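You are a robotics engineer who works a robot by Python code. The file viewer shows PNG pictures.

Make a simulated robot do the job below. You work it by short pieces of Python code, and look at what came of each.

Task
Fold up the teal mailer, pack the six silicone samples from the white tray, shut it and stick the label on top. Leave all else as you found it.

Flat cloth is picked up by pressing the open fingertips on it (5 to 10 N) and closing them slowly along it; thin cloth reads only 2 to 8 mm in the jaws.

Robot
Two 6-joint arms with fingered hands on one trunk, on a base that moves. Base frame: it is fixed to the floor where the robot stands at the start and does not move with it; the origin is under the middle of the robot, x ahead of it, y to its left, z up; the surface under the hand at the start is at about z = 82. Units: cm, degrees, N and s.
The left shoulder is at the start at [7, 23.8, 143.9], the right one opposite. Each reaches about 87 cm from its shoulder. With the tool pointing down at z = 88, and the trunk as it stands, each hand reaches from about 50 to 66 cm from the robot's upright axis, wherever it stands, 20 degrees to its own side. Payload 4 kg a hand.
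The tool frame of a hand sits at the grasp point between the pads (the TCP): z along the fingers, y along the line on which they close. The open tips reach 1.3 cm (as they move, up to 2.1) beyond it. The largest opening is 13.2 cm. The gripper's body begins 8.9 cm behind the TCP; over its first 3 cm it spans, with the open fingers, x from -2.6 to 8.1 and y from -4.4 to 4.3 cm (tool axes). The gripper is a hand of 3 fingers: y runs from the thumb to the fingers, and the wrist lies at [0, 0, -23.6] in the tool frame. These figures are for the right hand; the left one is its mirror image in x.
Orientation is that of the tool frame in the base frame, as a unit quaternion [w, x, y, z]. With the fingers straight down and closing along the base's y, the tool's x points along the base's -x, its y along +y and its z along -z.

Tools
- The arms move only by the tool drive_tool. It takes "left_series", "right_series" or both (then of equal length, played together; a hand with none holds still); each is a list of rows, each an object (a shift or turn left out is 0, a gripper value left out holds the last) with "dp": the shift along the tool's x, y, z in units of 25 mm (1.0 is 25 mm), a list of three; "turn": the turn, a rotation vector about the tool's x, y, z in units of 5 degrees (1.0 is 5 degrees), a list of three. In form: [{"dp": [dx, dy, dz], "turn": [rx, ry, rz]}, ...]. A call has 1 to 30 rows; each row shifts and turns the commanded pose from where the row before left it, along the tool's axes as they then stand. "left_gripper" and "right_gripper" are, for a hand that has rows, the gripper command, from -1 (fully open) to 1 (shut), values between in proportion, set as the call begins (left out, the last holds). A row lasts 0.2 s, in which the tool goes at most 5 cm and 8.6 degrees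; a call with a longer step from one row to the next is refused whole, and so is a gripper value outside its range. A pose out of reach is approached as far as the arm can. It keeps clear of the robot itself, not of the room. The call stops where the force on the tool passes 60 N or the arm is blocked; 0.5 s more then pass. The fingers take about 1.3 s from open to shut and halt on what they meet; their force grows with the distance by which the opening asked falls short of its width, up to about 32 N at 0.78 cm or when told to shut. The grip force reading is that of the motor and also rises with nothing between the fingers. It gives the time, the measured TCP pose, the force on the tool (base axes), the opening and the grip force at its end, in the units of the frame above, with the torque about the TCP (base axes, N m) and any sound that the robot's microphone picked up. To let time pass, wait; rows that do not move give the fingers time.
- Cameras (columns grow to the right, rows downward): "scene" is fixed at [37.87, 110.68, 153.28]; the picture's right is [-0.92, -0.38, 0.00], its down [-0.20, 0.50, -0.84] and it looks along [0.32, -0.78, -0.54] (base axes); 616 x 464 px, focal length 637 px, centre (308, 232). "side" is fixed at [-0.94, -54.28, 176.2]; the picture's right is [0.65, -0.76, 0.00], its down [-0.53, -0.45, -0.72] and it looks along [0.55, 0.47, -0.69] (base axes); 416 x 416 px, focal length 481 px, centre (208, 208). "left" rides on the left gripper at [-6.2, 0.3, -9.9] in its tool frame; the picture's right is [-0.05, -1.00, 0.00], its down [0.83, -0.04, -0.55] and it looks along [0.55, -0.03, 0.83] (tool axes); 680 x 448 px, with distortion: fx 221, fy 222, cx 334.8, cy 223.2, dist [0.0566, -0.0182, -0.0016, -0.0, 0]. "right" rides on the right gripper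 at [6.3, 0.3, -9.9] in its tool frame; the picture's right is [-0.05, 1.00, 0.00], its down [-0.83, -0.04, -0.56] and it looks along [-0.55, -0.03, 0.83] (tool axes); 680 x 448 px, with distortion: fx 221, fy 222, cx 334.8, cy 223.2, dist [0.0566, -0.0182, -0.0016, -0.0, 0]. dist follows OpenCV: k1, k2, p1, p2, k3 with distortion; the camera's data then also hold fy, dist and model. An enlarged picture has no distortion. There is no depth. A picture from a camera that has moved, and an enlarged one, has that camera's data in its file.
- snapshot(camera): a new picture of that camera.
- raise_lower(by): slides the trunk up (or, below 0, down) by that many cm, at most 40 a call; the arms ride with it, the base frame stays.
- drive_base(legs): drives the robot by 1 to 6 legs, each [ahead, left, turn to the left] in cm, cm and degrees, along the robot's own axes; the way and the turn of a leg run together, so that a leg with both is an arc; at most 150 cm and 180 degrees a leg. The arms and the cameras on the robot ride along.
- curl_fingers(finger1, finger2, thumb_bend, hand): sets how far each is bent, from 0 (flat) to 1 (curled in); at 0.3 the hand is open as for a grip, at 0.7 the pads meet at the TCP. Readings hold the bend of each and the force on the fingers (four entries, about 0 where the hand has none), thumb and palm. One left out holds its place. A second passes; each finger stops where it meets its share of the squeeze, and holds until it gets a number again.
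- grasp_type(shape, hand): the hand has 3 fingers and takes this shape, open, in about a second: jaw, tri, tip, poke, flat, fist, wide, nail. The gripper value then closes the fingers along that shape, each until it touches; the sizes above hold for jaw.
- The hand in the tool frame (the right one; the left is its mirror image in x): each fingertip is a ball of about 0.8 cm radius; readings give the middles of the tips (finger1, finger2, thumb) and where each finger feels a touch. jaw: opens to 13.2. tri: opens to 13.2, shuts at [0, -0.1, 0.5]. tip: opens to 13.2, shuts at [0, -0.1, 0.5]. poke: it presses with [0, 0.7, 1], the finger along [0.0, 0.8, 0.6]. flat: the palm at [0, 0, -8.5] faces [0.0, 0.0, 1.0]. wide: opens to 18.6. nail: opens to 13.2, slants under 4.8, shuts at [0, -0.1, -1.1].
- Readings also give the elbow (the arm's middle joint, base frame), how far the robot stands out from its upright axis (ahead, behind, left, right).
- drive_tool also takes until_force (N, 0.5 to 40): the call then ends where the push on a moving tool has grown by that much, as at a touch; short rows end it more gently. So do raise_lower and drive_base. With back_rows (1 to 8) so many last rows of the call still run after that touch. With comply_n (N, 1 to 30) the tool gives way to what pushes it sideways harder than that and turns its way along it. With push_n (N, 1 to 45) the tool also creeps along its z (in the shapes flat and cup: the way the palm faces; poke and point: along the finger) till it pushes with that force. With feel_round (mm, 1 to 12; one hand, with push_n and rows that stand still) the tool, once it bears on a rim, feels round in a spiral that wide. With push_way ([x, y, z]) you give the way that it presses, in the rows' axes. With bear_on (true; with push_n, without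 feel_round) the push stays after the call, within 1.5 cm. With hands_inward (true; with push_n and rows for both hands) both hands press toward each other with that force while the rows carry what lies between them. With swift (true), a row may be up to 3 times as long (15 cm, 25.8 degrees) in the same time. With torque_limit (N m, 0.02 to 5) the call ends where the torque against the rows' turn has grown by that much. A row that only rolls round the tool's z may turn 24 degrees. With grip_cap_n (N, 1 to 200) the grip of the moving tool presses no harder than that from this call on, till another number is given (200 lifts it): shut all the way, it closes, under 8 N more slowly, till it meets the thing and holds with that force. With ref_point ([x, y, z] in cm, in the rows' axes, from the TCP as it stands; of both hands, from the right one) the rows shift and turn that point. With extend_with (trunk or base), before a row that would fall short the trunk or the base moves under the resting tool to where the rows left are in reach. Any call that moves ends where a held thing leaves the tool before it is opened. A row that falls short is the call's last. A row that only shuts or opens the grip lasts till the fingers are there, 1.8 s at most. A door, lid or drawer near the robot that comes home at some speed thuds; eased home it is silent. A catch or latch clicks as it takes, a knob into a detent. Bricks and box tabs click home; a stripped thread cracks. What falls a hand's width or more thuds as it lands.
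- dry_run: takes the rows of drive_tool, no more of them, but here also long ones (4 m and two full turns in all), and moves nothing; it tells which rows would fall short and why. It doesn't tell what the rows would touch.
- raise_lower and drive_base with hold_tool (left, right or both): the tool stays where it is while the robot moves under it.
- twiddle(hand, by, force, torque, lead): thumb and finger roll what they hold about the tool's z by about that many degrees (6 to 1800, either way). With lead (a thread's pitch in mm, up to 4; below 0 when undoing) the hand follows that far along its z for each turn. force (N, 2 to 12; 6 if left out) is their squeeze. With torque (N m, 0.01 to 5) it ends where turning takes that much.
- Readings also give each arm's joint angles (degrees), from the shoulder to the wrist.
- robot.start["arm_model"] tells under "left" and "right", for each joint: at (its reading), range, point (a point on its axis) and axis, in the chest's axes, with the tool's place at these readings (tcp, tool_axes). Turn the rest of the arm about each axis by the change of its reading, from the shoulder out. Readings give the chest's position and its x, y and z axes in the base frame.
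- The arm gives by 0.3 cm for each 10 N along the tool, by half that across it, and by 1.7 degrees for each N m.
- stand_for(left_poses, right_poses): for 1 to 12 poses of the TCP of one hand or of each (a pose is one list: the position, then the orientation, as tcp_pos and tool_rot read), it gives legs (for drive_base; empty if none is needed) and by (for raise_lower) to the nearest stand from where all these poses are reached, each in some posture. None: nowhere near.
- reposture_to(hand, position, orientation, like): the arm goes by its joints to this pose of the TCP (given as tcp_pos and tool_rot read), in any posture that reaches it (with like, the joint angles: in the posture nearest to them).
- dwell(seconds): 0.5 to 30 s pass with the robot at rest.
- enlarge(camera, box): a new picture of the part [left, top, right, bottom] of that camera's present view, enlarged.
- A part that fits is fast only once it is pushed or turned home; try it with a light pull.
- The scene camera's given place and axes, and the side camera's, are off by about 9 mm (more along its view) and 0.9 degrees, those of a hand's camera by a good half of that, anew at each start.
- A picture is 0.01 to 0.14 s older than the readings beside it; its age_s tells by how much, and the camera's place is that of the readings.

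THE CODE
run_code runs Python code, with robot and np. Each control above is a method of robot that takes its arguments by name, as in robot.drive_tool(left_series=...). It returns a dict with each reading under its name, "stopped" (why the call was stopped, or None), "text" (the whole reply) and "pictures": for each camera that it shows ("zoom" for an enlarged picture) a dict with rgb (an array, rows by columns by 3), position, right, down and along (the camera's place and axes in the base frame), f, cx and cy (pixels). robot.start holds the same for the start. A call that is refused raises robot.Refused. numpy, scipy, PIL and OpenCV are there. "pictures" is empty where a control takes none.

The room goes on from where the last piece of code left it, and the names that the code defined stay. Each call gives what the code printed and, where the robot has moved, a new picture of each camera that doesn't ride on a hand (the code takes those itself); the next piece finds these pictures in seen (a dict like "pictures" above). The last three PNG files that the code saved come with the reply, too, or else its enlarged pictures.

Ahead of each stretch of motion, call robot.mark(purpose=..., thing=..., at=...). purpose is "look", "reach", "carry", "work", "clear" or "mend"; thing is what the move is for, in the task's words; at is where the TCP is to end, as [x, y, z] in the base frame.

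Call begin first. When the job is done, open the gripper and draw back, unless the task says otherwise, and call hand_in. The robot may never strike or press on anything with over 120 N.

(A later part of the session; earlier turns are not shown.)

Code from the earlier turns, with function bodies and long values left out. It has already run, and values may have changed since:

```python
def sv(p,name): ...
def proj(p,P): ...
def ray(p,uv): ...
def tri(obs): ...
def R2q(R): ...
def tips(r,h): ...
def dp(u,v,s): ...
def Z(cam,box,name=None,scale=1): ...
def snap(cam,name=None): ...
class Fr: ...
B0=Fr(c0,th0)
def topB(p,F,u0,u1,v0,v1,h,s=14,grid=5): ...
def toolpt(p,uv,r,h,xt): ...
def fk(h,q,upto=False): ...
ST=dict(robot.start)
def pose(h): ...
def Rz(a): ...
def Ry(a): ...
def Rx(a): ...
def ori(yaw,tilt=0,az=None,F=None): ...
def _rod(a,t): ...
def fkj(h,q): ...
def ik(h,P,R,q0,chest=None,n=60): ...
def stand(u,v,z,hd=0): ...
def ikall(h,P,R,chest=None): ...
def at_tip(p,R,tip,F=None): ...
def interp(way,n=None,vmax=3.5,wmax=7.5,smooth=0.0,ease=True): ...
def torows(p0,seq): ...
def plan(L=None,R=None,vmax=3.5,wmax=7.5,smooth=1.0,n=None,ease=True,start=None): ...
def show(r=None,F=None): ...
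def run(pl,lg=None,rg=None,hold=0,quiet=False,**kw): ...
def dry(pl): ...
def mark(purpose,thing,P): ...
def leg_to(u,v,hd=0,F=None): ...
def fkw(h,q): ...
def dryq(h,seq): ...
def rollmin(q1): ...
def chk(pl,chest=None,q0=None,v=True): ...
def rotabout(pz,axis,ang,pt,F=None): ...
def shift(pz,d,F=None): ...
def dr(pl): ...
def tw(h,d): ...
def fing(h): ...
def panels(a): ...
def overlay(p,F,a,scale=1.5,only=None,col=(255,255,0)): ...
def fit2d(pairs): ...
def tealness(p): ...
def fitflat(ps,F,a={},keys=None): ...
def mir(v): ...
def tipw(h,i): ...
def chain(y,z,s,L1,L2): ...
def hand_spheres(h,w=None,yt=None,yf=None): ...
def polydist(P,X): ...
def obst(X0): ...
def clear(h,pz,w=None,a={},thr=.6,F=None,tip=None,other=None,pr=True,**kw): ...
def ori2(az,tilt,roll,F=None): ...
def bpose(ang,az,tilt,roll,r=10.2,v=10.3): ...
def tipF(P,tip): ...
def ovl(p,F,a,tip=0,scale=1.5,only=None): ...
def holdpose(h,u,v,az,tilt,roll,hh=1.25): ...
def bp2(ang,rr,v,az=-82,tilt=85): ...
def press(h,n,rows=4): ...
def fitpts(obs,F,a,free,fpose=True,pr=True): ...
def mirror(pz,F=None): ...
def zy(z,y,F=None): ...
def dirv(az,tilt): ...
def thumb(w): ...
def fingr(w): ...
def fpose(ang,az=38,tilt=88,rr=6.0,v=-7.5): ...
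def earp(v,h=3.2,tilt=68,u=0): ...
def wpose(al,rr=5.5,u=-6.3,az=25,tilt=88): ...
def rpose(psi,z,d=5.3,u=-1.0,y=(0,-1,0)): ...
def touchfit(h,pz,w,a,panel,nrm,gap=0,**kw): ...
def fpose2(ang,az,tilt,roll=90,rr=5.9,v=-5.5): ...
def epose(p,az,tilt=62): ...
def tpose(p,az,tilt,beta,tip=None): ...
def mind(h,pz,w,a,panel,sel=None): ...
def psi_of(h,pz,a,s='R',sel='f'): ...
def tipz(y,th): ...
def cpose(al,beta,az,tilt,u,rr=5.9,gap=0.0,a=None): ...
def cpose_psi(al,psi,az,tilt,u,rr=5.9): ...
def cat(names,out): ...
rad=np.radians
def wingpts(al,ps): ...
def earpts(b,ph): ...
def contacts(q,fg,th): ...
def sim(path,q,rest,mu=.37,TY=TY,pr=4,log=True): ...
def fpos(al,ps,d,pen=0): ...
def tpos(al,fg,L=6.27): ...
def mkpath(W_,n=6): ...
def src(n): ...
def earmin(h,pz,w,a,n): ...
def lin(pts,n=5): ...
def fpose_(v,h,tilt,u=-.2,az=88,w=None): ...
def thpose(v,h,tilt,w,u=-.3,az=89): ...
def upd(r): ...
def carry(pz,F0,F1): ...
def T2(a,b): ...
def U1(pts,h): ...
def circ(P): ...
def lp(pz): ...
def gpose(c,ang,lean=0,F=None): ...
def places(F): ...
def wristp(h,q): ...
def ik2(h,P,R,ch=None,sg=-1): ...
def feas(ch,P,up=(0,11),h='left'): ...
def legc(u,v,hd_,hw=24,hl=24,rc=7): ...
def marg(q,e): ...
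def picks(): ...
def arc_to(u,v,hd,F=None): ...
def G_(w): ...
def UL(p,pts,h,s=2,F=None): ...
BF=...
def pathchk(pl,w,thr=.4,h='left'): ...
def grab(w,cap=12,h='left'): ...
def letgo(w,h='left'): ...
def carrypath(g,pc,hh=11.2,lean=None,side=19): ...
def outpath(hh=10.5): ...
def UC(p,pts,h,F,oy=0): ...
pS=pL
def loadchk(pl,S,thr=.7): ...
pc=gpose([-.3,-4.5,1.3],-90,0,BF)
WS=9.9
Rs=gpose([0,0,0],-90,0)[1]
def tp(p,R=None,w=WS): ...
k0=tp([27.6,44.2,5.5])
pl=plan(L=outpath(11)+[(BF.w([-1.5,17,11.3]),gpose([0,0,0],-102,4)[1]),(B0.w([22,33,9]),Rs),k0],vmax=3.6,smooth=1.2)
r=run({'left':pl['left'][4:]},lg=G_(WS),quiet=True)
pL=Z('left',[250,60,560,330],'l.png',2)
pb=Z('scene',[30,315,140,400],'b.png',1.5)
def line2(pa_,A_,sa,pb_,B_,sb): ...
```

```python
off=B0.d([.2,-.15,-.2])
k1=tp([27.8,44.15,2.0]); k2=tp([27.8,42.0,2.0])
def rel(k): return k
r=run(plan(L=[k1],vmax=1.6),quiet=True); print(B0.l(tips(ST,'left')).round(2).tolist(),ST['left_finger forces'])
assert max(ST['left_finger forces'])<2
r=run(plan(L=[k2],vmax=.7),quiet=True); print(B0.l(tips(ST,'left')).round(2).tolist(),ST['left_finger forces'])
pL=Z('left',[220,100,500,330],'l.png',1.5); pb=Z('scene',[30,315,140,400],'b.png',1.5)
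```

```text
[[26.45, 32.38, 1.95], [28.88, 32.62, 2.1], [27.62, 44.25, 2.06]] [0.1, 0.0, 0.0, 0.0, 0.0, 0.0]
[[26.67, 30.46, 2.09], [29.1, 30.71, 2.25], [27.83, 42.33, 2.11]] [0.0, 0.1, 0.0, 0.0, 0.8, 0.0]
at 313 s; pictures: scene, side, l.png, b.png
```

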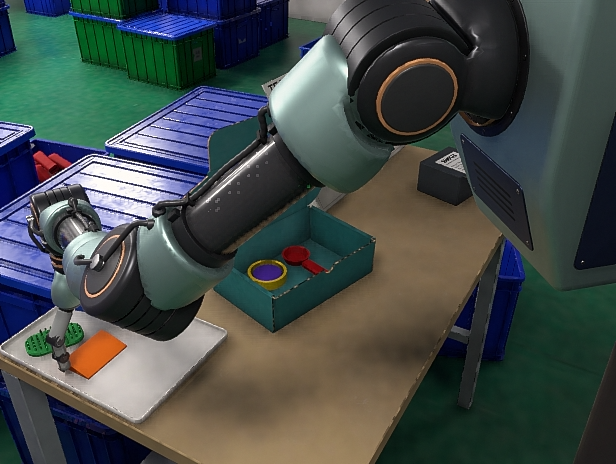

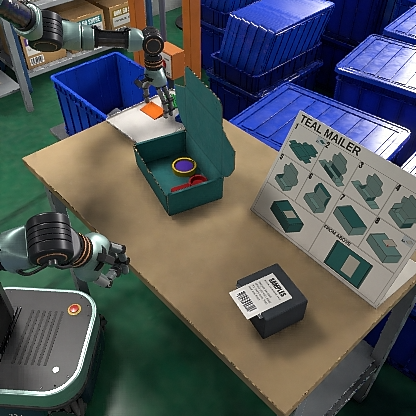

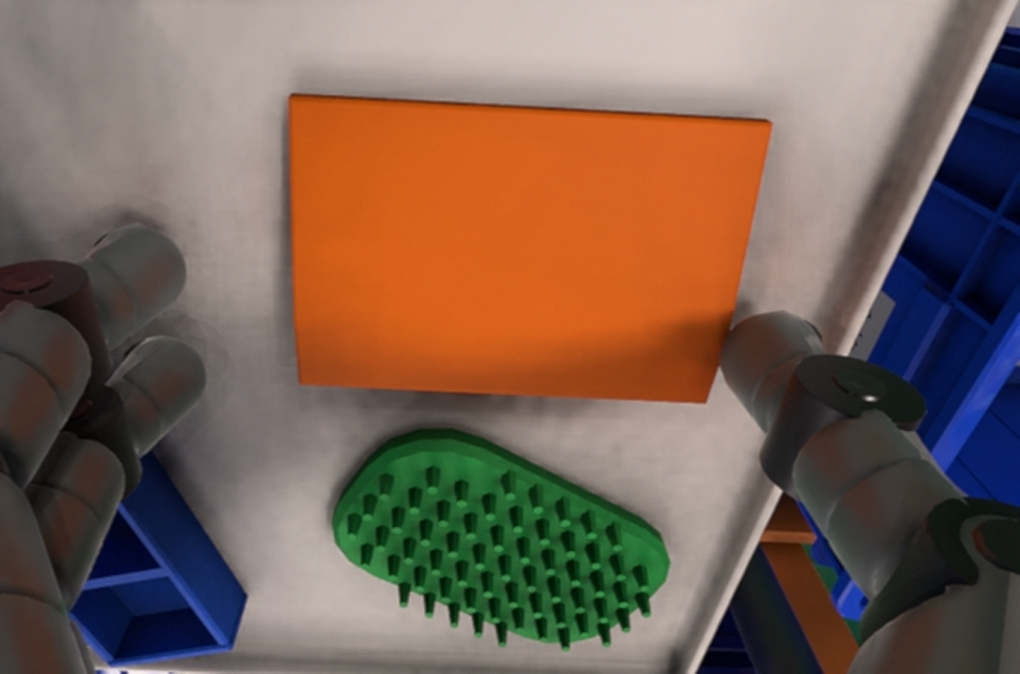

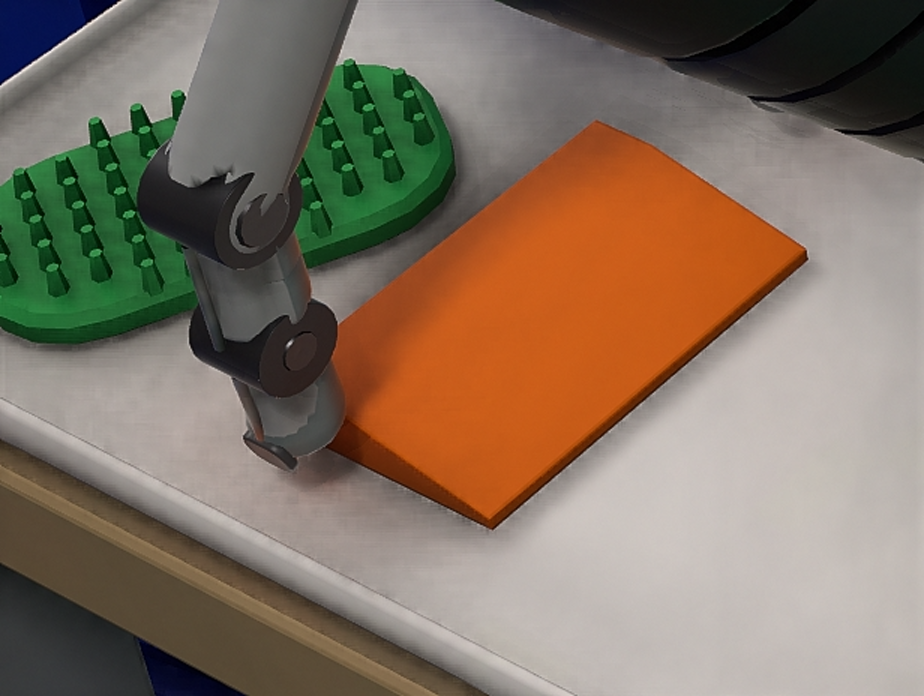

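```python
e=shift(pose('left'),[-.35,.75,-.7],B0)
r=run({'left':[shift(pose('left'),[-.2,.65,-.2],B0),e]},quiet=True); print(B0.l(tips(ST,'left')).round(2).tolist(),ST['left_finger forces'])
grab(8.0,10); fing('left'); assert ST['left_gripper_width']>7.4 and ST['left_finger forces'][4]>4
gp=pose('left'); pL=Z('left',[220,100,500,330],'l.png',1)
pc=gpose([-2.9,3.2,1.35],-90,0,BF)
way=[shift(gp,[-.5,-.3,3.5],B0),(B0.w([20,31,10.8]),gpose([0,0,0],-98,3)[1]),(BF.w([-2.2,16,11.3]),gpose([0,0,0],-90,4,BF)[1]),(BF.w([-2.6,4,11.3]),gpose([0,0,0],-90,2,BF)[1]),shift(pc,[.2,0,5]),pc]
pl=plan(L=way,vmax=3.2,smooth=1.2); chk(pl); pathchk(pl,9); loadchk(pl,[[x,y,1.1,.5] for x in(-3.4,1) for y in(-3.7,0,3.7)]); dr(pl)
```

```text
[[26.15, 31.09, 1.22], [28.58, 31.34, 1.38], [27.38, 42.7, 1.25]] [0.0, 0.0, 0.1, 0.0, 0.0, 0.0]
grab 7.68 [5.5, 4.8, 0.1, 0.1, 9.6, 0.0] None
left bend [0.48, 0.48, 0.45] tips [[-1.11, 4.53, 0.53], [1.2, 4.51, 0.45], [0.02, -5.06, 0.38]] touch [[-1.23, 3.95, 0.5], [1.08, 4.01, 0.66], [0.0, -4.41, 0.39]] T [ 0.01  0.   -0.03]
left rows 17 bad [] rollmargin 8.0 maxstep 8 end [ 15.  -2.  79.  -2. -95. -60.] min [  -2.   -2.   67.   -2. -110.  -60.] max [ 16.  48. 106.  47. -81. -46.]
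    0 {'items': ('thtip', -0.8)}
dry {}
at 315 s; pictures: scene, side, l.png
```

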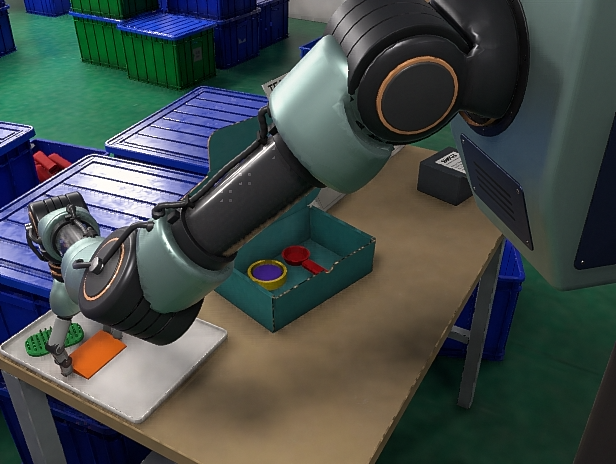

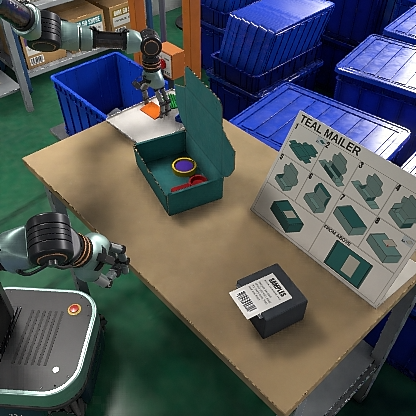

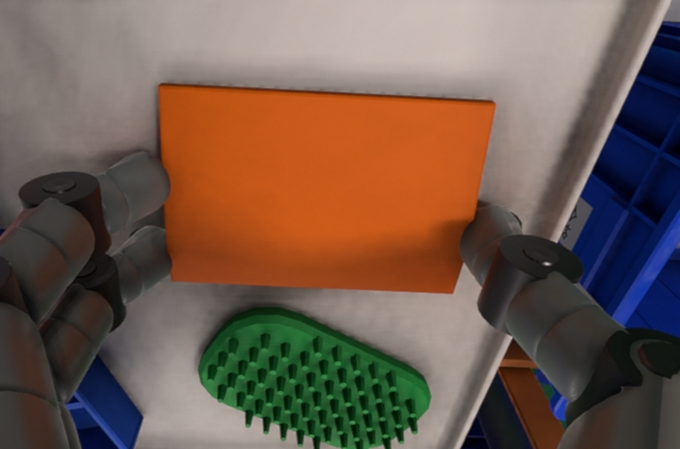

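```python
mark('carry','orange silicone sample',pc[0])
r=run(pl); assert not r['stopped']
pA=snap('left')
mark('clear','orange silicone sample',outpath()[-1][0]); letgo(9.0)
g=gpose([33.97,27.5,1.65],-72,6)
pl=plan(L=outpath(11)+[(BF.w([-1.5,18,11.3]),gpose([0,0,0],-100,4)[1]),(B0.w([23,30,9.5]),gpose([0,0,0],-82,6)[1]),shift(g,[-.5,0,4.2],B0)],vmax=3.6,smooth=1.2); chk(pl); pathchk({'left':pl['left'][:4]},9); pathchk({'left':pl['left'][4:]},6,thr=1); dr(pl)
r=run({'left':pl['left'][:4]},quiet=True)
mark('reach','blue silicone sample',g[0])
r=run({'left':pl['left'][4:]},lg=G_(5.0),quiet=True); show(r,B0)
pL=Z('left',[200,60,560,330],'l.png',1.5); sv(pA,'a.png')
```

```text
stopped: None | ['time: 319.4', "left joints allow a turn about the tool's z of: [110.0, -230.0]"]
left tcp [-2.86  3.35  1.92] z [ 0. -0. -1.] y [-0. -1.  0.] F [ 0.16 -0.37 -0.5 ] w 7.68 gf 10.0 ff [5.0, 4.5, 0.0, 0.0, 9.6, 0.0]
    tips [[-3.97, -1.18, 1.39], [-1.66, -1.16, 1.48], [-2.84, 8.41, 1.53]] q [15.0, -1.0, 81.0, -1.0, -95.0, -60.0]
right tcp [-29.01 -36.94  15.49] z [ 0.47  0.23 -0.85] y [0.57 0.66 0.49] F [-0.66  0.26 -0.4 ] w 0.0 gf 31.5 ff [0.0, 0.0, 0.1, 0.1, 0.0, 0.1]
    tips [[-29.83, -36.2, 15.06], [-28.13, -37.83, 15.49], [-28.83, -36.73, 15.83]] q [0.0, 30.0, 111.0, 54.0, -85.0, -63.0]
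left rows 15 bad [] rollmargin 8.0 maxstep 13 end [ 31.  32.  52.  23. -83. -45.] min [   3.   -1.   52.   -1. -111.  -60.] max [ 31.  41. 105.  36. -83. -36.]
dry {}
stopped: None | ['time: 324.7', "left joints allow a turn about the tool's z of: [120.0, -210.0]"]
left tcp [33.54 27.77  6.3 ] z [ 0.09  0.03 -0.99] y [ 0.31 -0.95 -0.  ] F [-1.08 -1.04  0.5 ] w 5.03 gf 0.0 ff [0.0, 0.0, 0.0, 0.0, 0.1, 0.1]
    tips [[33.49, 24.26, 5.71], [35.74, 25.08, 5.89], [32.58, 31.03, 5.94]] q [29.0, 33.0, 54.0, 24.0, -83.0, -44.0]
right tcp [-28.1  -23.49  15.45] z [ 0.52  0.09 -0.85] y [0.73 0.48 0.49] F [-0.09 -0.92  0.1 ] w 0.0 gf 31.5 ff [0.0, 0.1, 0.0, 0.1, 0.0, 0.1]
    tips [[-28.68, -22.56, 15.02], [-27.5, -24.59, 15.45], [-27.87, -23.34, 15.79]] q [0.0, 30.0, 112.0, 54.0, -85.0, -62.0]
at 325 s; pictures: scene, side, l.png, a.png
```

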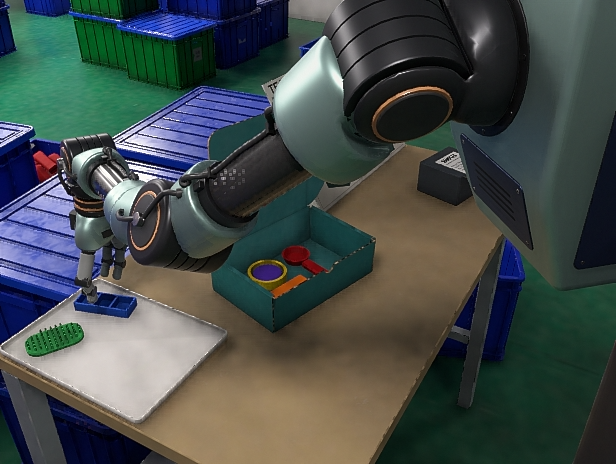

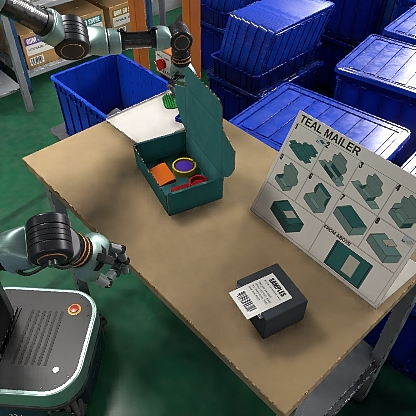

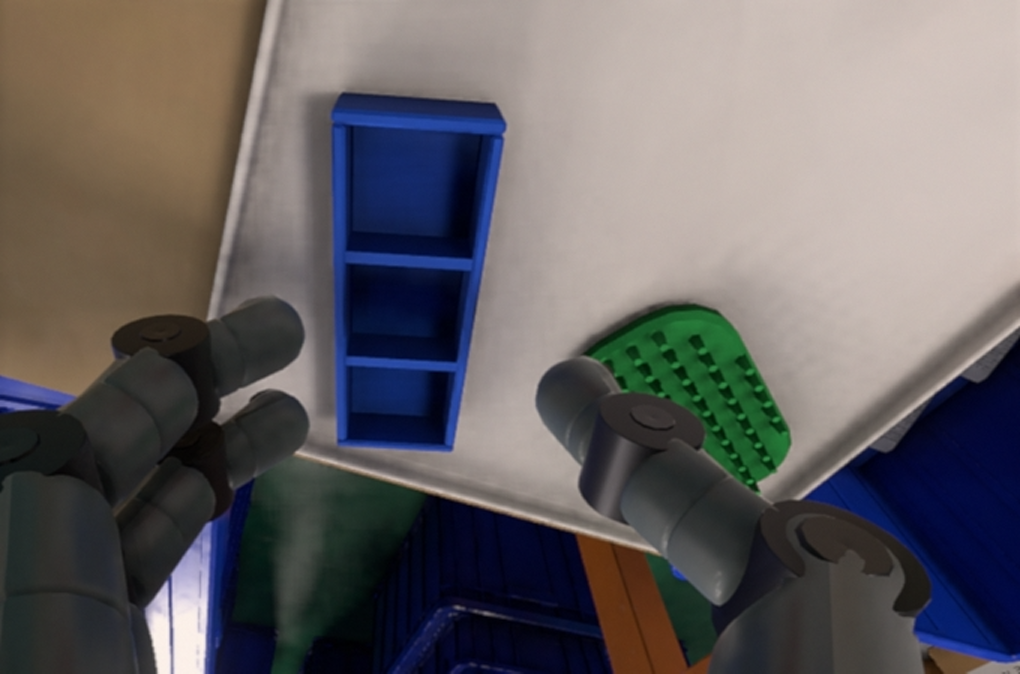

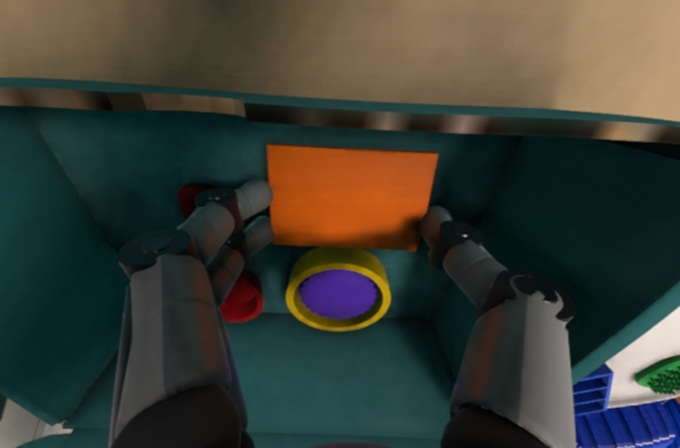

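```python
C=UL(pL,[(333,120),(505,130),(451,449),(338,445)],2.05,1.5); print(C.tolist(),C.mean(0))
c=(C.mean(0)+[33.97,27.45])/2; g=gpose([c[0],c[1]+.05,1.65],-72,6)
r=run(plan(L=[g],vmax=1.8),quiet=True); print(B0.l(tips(ST,'left')).round(2).tolist(),ST['left_finger forces'])
grab(3.5,9); assert ST['left_gripper_width']>2.9 and ST['left_finger forces'][4]>4
gp=pose('left'); pc=gpose([2.2,-4.3,2.95],-90,6,BF)
way=[shift(gp,[-.8,.3,3.5],B0),(B0.w([24,30,10.3]),gpose([0,0,0],-82,6)[1]),(B0.w([14.5,25,11.5]),gpose([0,0,0],-98,6)[1]),(BF.w([-.5,13,11.6]),pc[1]),(BF.w([1,-3,11.5]),pc[1]),shift(pc,[-.4,.1,4]),pc]
pl=plan(L=way,vmax=3.3,smooth=1.2); chk(pl); pathchk(pl,4.6); loadchk(pl,[[x,y,1.0,.6] for x in(-4.5,0,4.5) for y in(-1.4,1.4)]); dr(pl)
```

```text
[[29.96, 24.23], [28.82, 27.72], [37.87, 30.52], [39.02, 27.1]] [33.92 27.39]
[[33.71, 23.97, 1.32], [36.04, 24.65, 1.59], [32.88, 30.6, 1.61]] [2.3, 0.0, 0.1, 0.0, 0.1, 0.0]
grab 3.56 [5.7, 4.1, 0.0, 0.1, 7.1, 0.0] None
left rows 19 bad [] rollmargin 3.4 maxstep 13 end [ 28.  -8.  63. -10. -86. -57.] min [  -0.   -8.   45.  -11. -108.  -61.] max [ 32.  42. 108.  38. -78. -37.]
    0 {'items': ('f1tip', -0.8)}
dry {}
at 327 s; pictures: scene, side
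```

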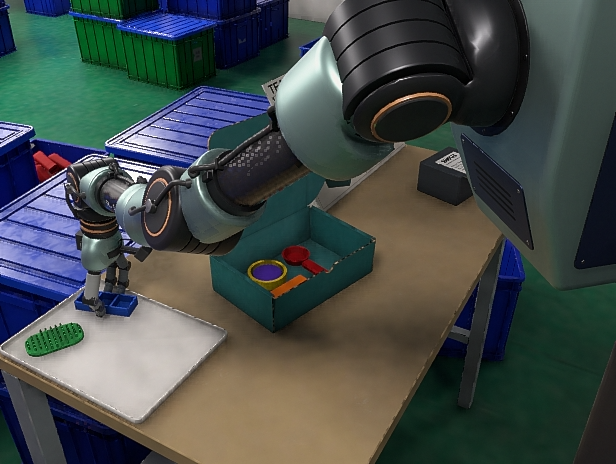

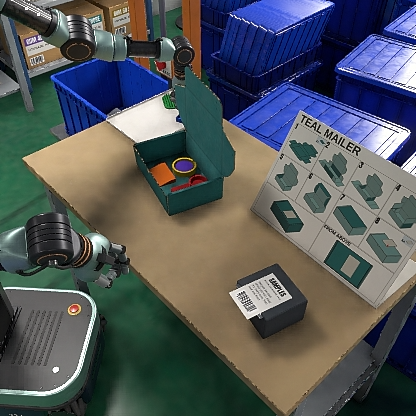

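```python
import inspect
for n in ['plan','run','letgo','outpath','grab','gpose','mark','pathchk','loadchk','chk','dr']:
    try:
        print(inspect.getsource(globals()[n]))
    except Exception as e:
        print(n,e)
print(pose('left'))
print(pc)
print(type(pl), pl.keys() if isinstance(pl,dict) else len(pl))
```

```text
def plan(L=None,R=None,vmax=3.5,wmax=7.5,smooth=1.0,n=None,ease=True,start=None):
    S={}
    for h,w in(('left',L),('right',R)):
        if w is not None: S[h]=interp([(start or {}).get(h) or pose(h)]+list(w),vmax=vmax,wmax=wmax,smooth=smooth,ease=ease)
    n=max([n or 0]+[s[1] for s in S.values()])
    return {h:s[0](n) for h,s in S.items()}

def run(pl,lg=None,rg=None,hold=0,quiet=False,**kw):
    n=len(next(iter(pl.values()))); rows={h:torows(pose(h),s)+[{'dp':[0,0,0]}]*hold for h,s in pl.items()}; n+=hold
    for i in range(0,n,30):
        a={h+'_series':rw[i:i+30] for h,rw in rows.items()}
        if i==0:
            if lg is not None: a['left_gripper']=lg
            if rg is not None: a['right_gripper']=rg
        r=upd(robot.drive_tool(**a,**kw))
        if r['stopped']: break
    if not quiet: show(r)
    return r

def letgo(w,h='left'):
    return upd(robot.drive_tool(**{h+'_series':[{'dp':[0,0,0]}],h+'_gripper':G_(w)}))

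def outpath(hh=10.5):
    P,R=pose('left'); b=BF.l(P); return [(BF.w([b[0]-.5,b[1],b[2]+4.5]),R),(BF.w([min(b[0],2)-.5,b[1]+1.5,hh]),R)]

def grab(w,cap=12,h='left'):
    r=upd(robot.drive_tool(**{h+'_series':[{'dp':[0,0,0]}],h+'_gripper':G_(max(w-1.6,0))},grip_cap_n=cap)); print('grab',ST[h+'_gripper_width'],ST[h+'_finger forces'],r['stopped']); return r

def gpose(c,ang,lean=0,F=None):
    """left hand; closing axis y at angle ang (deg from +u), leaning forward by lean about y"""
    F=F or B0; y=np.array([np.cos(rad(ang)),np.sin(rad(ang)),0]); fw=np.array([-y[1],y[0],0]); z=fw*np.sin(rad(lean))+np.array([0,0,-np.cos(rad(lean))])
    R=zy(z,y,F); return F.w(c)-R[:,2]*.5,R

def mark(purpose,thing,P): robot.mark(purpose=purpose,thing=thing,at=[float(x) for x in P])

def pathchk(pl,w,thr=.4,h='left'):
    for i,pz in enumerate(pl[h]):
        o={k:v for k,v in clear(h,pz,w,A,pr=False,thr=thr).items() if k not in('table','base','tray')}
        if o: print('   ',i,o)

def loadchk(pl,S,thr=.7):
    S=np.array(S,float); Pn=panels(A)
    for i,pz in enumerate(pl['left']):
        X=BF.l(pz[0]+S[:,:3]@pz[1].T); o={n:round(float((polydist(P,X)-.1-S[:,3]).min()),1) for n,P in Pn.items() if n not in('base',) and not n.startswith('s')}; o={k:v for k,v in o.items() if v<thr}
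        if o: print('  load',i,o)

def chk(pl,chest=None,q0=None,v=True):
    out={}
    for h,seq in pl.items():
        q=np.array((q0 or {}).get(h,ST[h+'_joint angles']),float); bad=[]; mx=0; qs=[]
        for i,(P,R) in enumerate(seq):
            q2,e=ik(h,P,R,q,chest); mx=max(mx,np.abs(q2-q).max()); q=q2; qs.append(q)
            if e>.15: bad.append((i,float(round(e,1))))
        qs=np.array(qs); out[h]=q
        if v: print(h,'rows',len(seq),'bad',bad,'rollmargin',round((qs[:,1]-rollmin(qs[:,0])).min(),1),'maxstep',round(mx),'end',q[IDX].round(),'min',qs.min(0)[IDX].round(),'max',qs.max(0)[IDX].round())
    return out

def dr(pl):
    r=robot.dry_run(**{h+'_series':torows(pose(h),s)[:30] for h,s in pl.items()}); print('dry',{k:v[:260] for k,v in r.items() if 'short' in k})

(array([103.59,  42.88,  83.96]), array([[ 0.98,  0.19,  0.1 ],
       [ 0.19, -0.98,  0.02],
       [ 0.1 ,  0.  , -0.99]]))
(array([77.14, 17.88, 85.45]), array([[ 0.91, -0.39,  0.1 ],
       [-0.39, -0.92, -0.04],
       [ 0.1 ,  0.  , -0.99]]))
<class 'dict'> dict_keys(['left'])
at 327 s; pictures: none, as the robot has not moved
```

```python
mark('carry','blue silicone sample',pc[0]); r=run(pl)
print(BF.l(pose('left')[0]))
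p=snap('left'); sv(p,'l.png') if False else None
Z('side',[120,70,260,230],'a.png',5); Z('scene',[220,190,400,340],'b.png',5)
```

```text
stopped: None | ['time: 330.9', "left joints allow a turn about the tool's z of: [110.0, -220.0]"]
left tcp [ 2.   -4.29  3.53] z [ 0.11  0.01 -0.99] y [-0.   -1.   -0.01] F [-0.57 -0.46 -0.4 ] w 3.49 gf 9.1 ff [3.3, 4.0, 0.0, 0.1, 7.3, 0.0]
    tips [[0.82, -6.81, 2.83], [3.33, -6.78, 3.18], [2.07, -1.81, 3.17]] q [27.0, -8.0, 66.0, -11.0, -87.0, -57.0]
right tcp [-28.88 -36.96  15.5 ] z [ 0.47  0.23 -0.85] y [0.57 0.66 0.49] F [ 0.83 -0.41 -0.5 ] w 0.0 gf 32.5 ff [0.0, 0.0, 0.0, 0.0, 0.0, 0.0]
    tips [[-29.7, -36.22, 15.07], [-28.01, -37.85, 15.5], [-28.7, -36.74, 15.84]] q [0.0, 30.0, 112.0, 54.0, -85.0, -62.0]
[ 2.   -4.29  3.53]
at 331 s; pictures: scene, side
```

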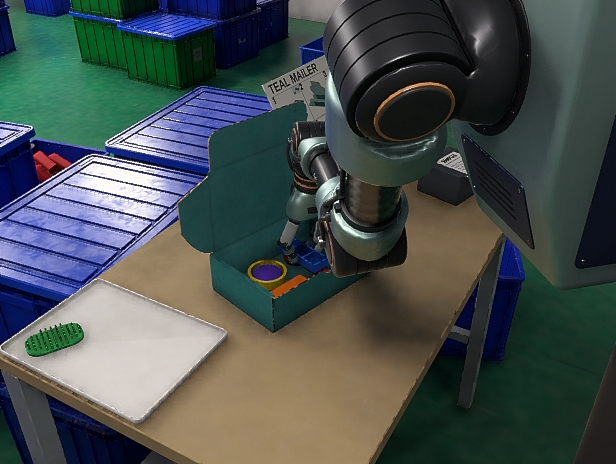

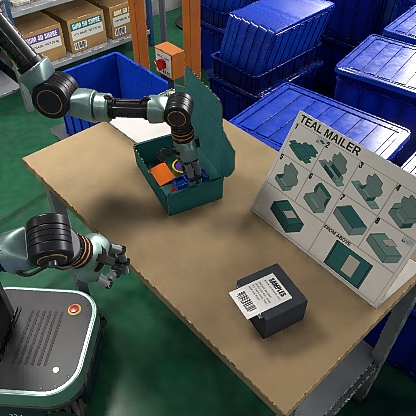

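```python
p=snap('left','l.png')
Z('side',[150,120,240,210],'a.png',1); Z('scene',[230,200,370,320],'b.png',1)
```

```text
at 331 s; pictures: l.png, a.png, b.png
```

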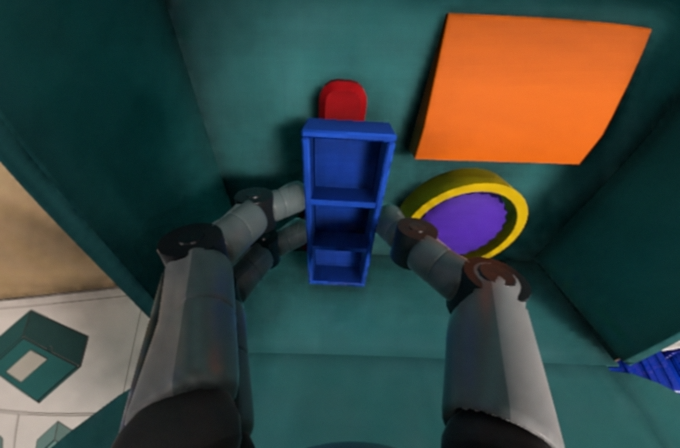

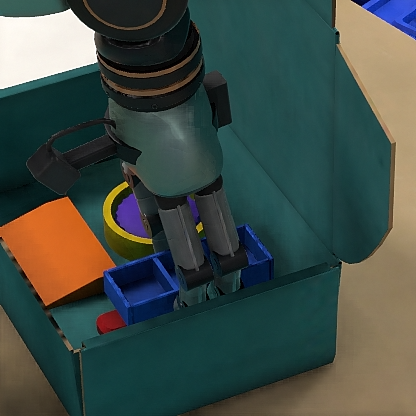

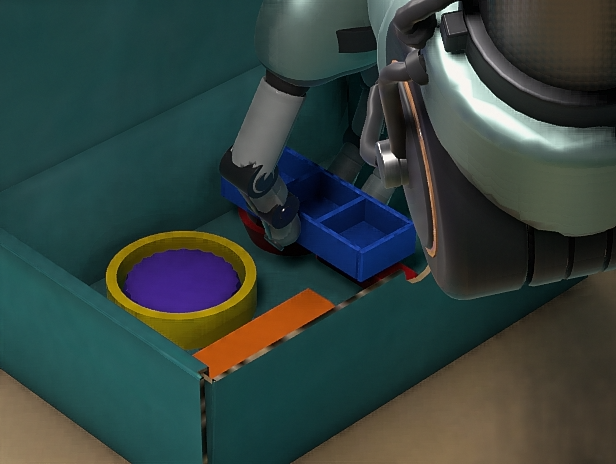

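```python
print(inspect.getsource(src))
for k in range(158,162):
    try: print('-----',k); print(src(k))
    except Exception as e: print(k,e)
b=Z('scene',[10,305,100,373],'b.png',1)
```

```text
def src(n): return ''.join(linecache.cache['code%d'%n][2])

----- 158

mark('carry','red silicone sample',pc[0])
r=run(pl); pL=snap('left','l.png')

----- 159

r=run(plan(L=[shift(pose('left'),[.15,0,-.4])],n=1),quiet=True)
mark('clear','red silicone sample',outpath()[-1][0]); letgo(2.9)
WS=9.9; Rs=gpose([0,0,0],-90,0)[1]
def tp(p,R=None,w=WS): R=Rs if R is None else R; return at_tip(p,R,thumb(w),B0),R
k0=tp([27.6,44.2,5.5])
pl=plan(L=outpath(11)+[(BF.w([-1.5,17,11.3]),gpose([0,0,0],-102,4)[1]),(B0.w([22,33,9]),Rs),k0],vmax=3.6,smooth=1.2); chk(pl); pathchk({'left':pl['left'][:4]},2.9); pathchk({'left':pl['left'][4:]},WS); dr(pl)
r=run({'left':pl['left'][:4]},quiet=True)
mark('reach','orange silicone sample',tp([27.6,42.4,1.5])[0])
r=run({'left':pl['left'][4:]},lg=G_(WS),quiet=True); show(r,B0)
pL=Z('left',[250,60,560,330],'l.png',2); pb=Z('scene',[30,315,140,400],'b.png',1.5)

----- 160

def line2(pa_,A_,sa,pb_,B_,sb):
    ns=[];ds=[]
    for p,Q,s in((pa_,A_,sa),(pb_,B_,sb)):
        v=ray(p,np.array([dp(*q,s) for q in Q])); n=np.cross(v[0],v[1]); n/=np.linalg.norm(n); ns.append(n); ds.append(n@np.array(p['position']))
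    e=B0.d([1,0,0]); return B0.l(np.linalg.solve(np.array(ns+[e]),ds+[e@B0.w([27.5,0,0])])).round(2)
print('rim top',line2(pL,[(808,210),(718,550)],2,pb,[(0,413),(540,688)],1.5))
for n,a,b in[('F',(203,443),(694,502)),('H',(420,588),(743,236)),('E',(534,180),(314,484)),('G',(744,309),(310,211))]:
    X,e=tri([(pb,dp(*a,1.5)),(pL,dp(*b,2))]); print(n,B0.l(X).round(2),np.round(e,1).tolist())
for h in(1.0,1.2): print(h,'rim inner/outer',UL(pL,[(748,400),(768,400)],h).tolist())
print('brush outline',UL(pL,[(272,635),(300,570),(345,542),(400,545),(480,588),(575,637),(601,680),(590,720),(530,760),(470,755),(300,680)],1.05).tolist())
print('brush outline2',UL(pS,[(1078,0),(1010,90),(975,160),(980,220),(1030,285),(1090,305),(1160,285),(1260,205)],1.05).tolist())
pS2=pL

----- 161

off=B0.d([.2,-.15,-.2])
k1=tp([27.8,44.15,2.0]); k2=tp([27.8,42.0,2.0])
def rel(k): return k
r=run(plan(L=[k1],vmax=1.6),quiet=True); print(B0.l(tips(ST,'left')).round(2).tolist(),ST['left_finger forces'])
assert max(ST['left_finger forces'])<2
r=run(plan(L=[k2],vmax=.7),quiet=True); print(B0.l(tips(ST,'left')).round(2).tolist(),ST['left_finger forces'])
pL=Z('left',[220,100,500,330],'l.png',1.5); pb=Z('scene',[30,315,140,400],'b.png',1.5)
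at 331 s; pictures: b.png
```

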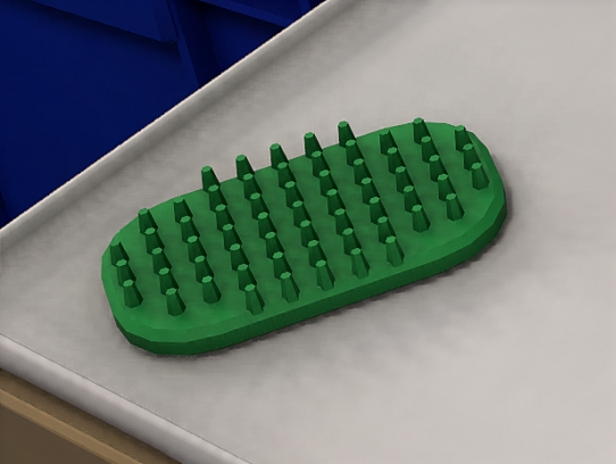

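```python
print('outline',UL(b,[(102,270),(130,215),(200,185),(420,122),(475,133),(503,185),(480,228),(400,265),(190,335),(130,325)],1.05,1).tolist())
for lean in (0,4,8,12):
    g=gpose([34.8,38,1.3],-32,lean)
    pl=plan(L=outpath(11)+[(BF.w([-1.5,17,11.3]),gpose([0,0,0],-85,4)[1]),(B0.w([24,32,9]),gpose([0,0,0],-50,lean)[1]),shift(g,[0,0,4]),g],vmax=3.6,smooth=1.2); print(lean); chk(pl); dr(pl)
```

```text
outline [[37.82, 41.46], [38.81, 39.82], [38.22, 38.25], [35.41, 33.95], [33.93, 33.57], [31.91, 34.6], [31.24, 35.97], [31.9, 37.84], [34.28, 41.94], [35.74, 42.4]]
0
left rows 19 bad [] rollmargin 3.1 maxstep 16 end [ 40.  39.  20.  31. -70. -25.] min [   4.   -8.   20.  -12. -109.  -59.] max [ 40.  45. 104.  45. -70.  -9.]
dry {}
4
left rows 19 bad [] rollmargin 3.1 maxstep 13 end [ 34.  38.  30.  28. -72. -19.] min [   4.   -8.   30.  -12. -109.  -59.] max [ 34.  44. 105.  40. -72.  -7.]
dry {}
8
left rows 19 bad [] rollmargin 3.1 maxstep 13 end [ 31.  37.  36.  24. -73. -14.] min [   4.   -8.   36.  -12. -109.  -59.] max [ 31.  43. 105.  34. -73.  -6.]
dry {}
12
left rows 19 bad [] rollmargin 3.1 maxstep 12 end [ 29.  36.  40.  20. -74. -11.] min [   3.   -8.   40.  -12. -109.  -59.] max [ 29.  41. 105.  29. -74.  -4.]
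dry {}
at 331 s; pictures: scene, side
```

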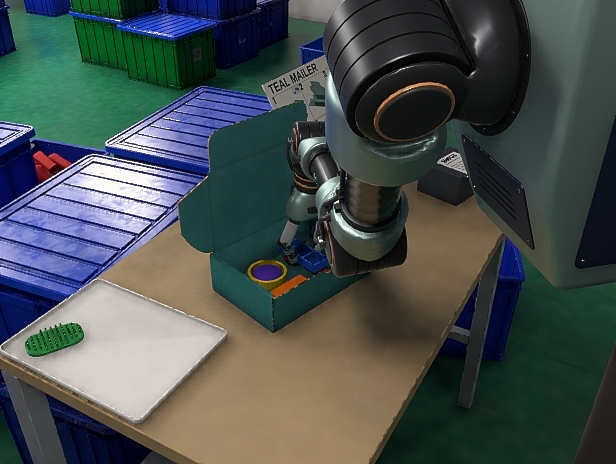

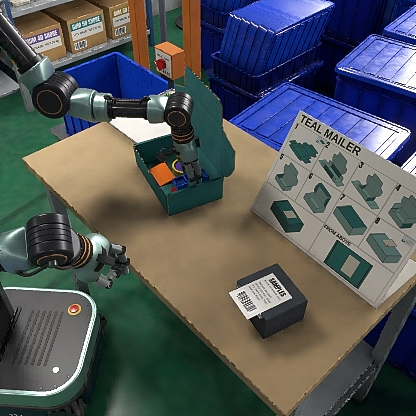

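```python
r=run(plan(L=[shift(pose('left'),[0,0,-.2])],n=1),quiet=True); print(ST['left_force'] if 'left_force' in ST else [k for k in ST if 'force' in k])
mark('clear','blue silicone sample',outpath(11)[-1][0]); letgo(4.7)
g=gpose([34.85,38,1.3],-32,1.5); k0=shift(g,[0,0,3.2])
pl=plan(L=outpath(11)+[(BF.w([-1.5,17,11.3]),gpose([0,0,0],-85,4)[1]),(B0.w([25,32,9]),gpose([0,0,0],-48,2)[1]),k0],vmax=3.6,smooth=1.2); chk(pl); pathchk({'left':pl['left'][:4]},4.7); pathchk({'left':pl['left'][4:]},7.0)
r=run({'left':pl['left'][:4]},quiet=True)
mark('reach','green silicone sample',g[0])
r=run({'left':pl['left'][4:]},lg=G_(7.0),quiet=True); show(r,B0)
pL=Z('left',[220,70,460,330],'l.png',2); pb=Z('scene',[5,290,115,375],'b.png',1.5); Z('scene',[230,200,370,320],'a.png',1)
```

```text
['left_wrist_force', 'left_grasp_force', 'left_finger forces', 'right_wrist_force', 'right_grasp_force', 'right_finger forces', 'left_mean force', 'right_mean force']
left rows 18 bad [] rollmargin 3.1 maxstep 14 end [ 31.  41.  39.  34. -79. -17.] min [   5.   -9.   39.  -12. -109.  -59.] max [ 31.  44. 104.  41. -79.  -8.]
stopped: None | ['time: 337.9', "left joints allow a turn about the tool's z of: [150.0, -190.0]"]
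left tcp [35.03 38.11  4.87] z [ 0.01  0.03 -1.  ] y [ 0.85 -0.53 -0.01] F [ 0.32 -0.16  0.6 ] w 6.94 gf 0.2 ff [0.0, 0.0, 0.1, 0.0, 0.0, 0.0]
    tips [[38.05, 34.87, 4.26], [39.35, 36.83, 4.39], [31.23, 40.4, 4.47]] q [30.0, 42.0, 39.0, 34.0, -80.0, -17.0]
right tcp [-27.88 -23.49  15.6 ] z [ 0.52  0.09 -0.85] y [0.73 0.48 0.49] F [0.14 0.52 0.2 ] w 0.0 gf 31.8 ff [0.0, 0.0, 0.1, 0.0, 0.1, 0.1]
    tips [[-28.46, -22.56, 15.17], [-27.28, -24.59, 15.6], [-27.64, -23.34, 15.94]] q [0.0, 30.0, 111.0, 54.0, -85.0, -63.0]
at 338 s; pictures: scene, side, l.png, b.png, a.png
```

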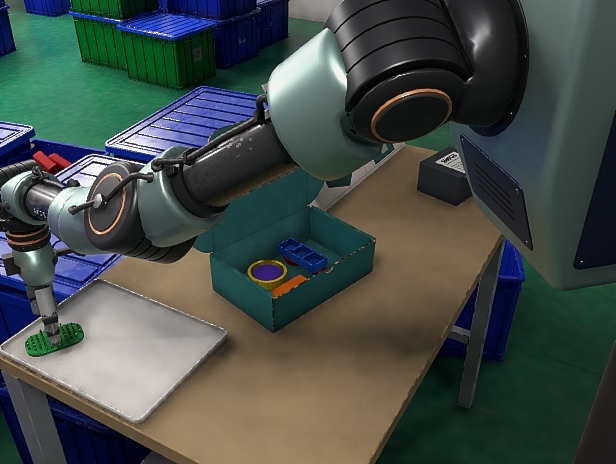

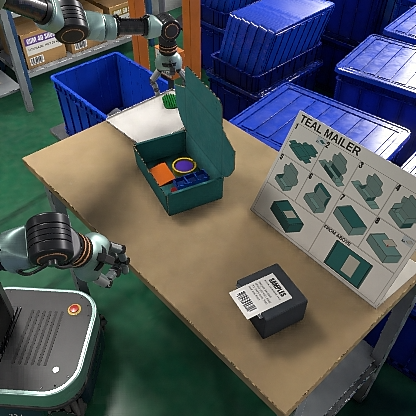

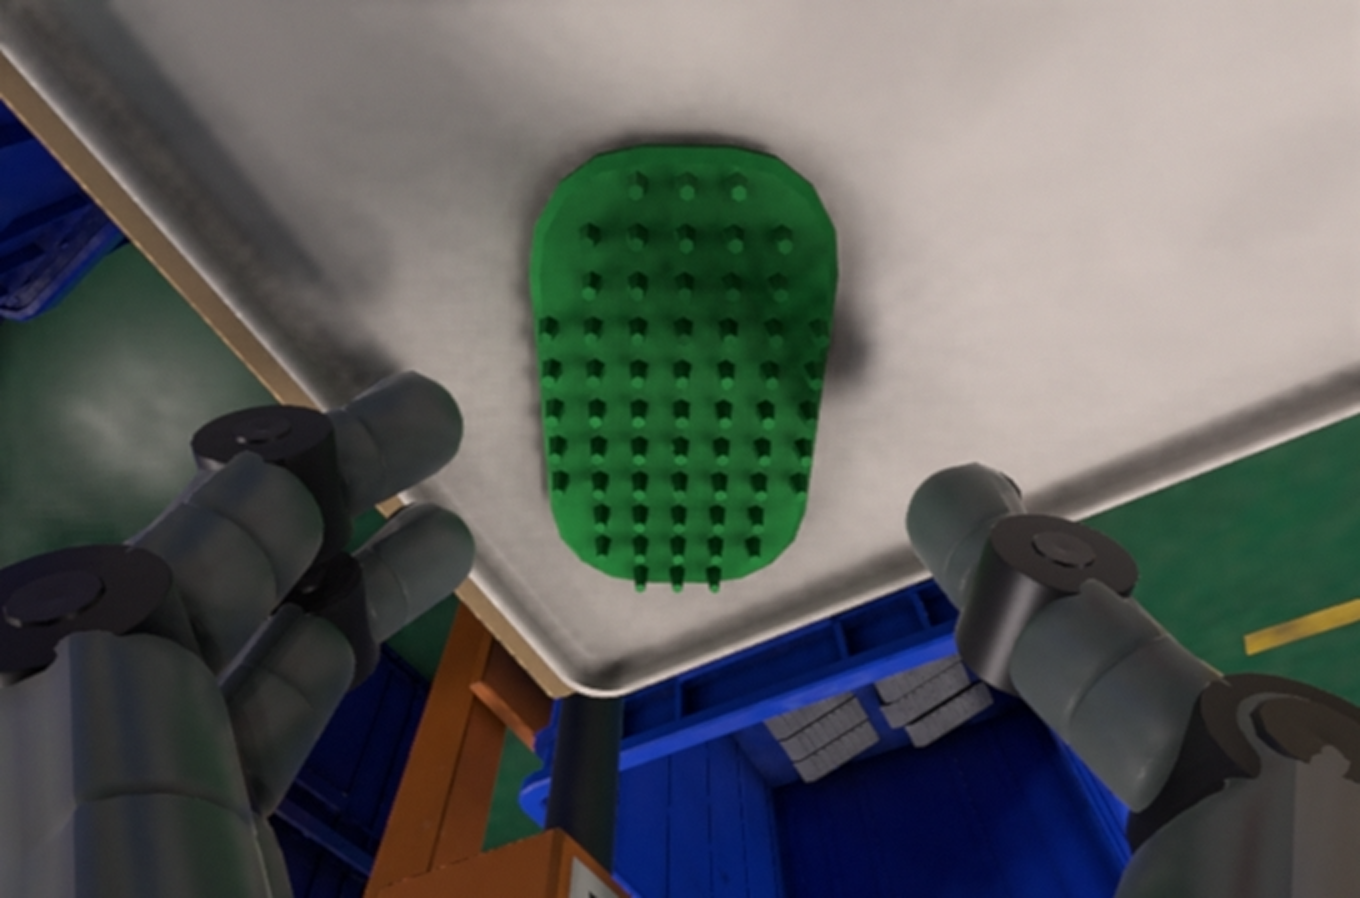

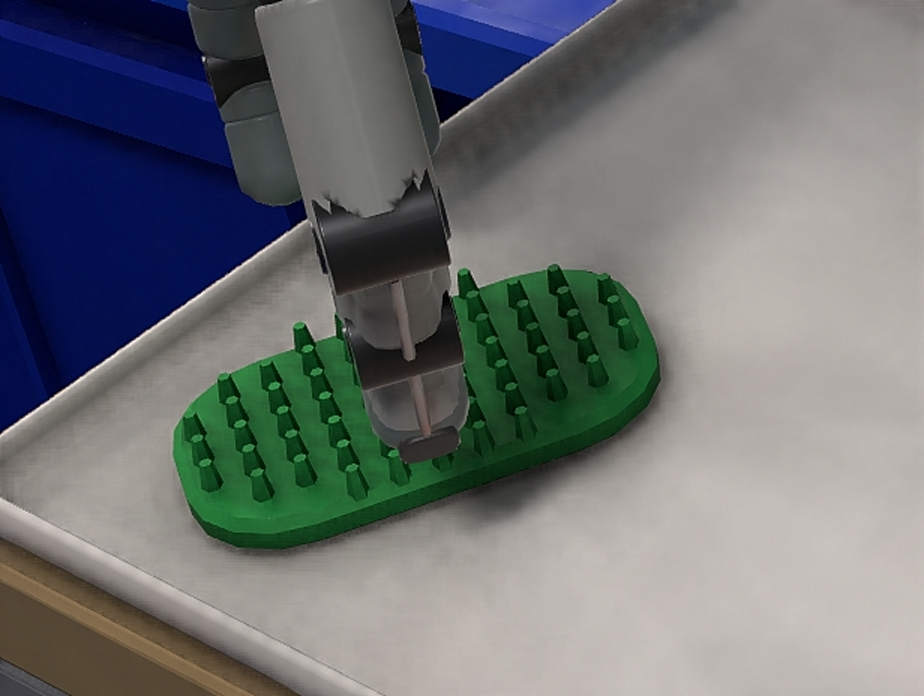

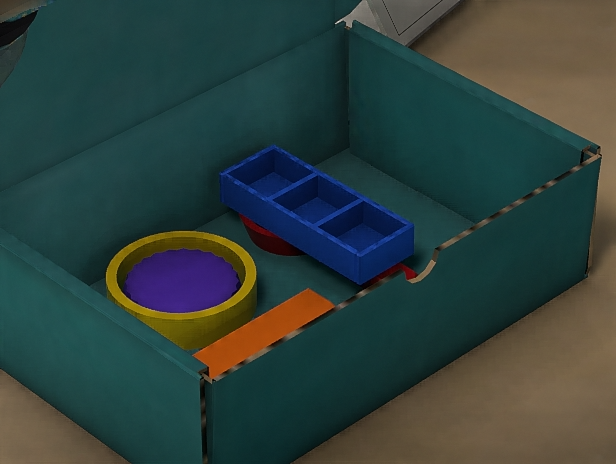

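```python
E=UL(pL,[(540,260),(548,400),(556,500),(830,260),(818,400),(806,510),(685,147),(678,580)],1.05); print(E.tolist())
yv=np.array([np.cos(rad(-32)),np.sin(rad(-32))]); xv=np.array([-yv[1],yv[0]]); c0=np.array([34.85,38])
print(((E-c0)@yv).round(2),((E-c0)@xv).round(2))
# tips as seen
T=tips(ST,'left'); print(proj(pL,T)*2)
print(ST['left_mean force'],ST['left_wrist_force'])
```

```text
[[35.77, 34.31], [37.1, 36.55], [38.21, 38.51], [31.48, 36.68], [32.65, 39.0], [33.82, 41.22], [32.81, 33.96], [37.02, 41.58]]
[ 2.74  2.68  2.58 -2.16 -2.4  -2.58  0.41 -0.06] [-2.64 -0.04  2.21 -2.91 -0.32  2.18 -4.51  4.19]
[[404.53 434.51]
 [418.06 565.15]
 [971.96 528.44]]
[-0.03, -0.13, -0.28] [0.3, -0.2, 0.6]
at 338 s; pictures: none, as the robot has not moved
```

```python
c=c0+.14*yv-.15*xv
g=gpose([c[0],c[1],1.5],-29,1.0)
pl=plan(L=[g],vmax=1.4); chk(pl)
r=run(pl,quiet=True); print(B0.l(tips(ST,'left')).round(2).tolist(),ST['left_finger forces'],ST['left_wrist_force'])
pb=Z('scene',[5,290,115,375],'b.png',1.5); pL=Z('left',[220,100,460,330],'l.png',1.5)
```

```text
left rows 3 bad [] rollmargin 53.2 maxstep 7 end [ 39.  38.  23.  30. -71. -20.] min [ 34.  38.  23.  30. -76. -20.] max [ 39.  40.  33.  32. -71. -18.]
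[[37.95, 34.81, 1.65], [39.15, 36.83, 1.74], [30.88, 40.03, 1.76]] [0.0, 0.0, 0.0, 0.0, 0.0, 0.0] [0.4, 0.6, -0.6]
at 339 s; pictures: scene, side, b.png, l.png
```

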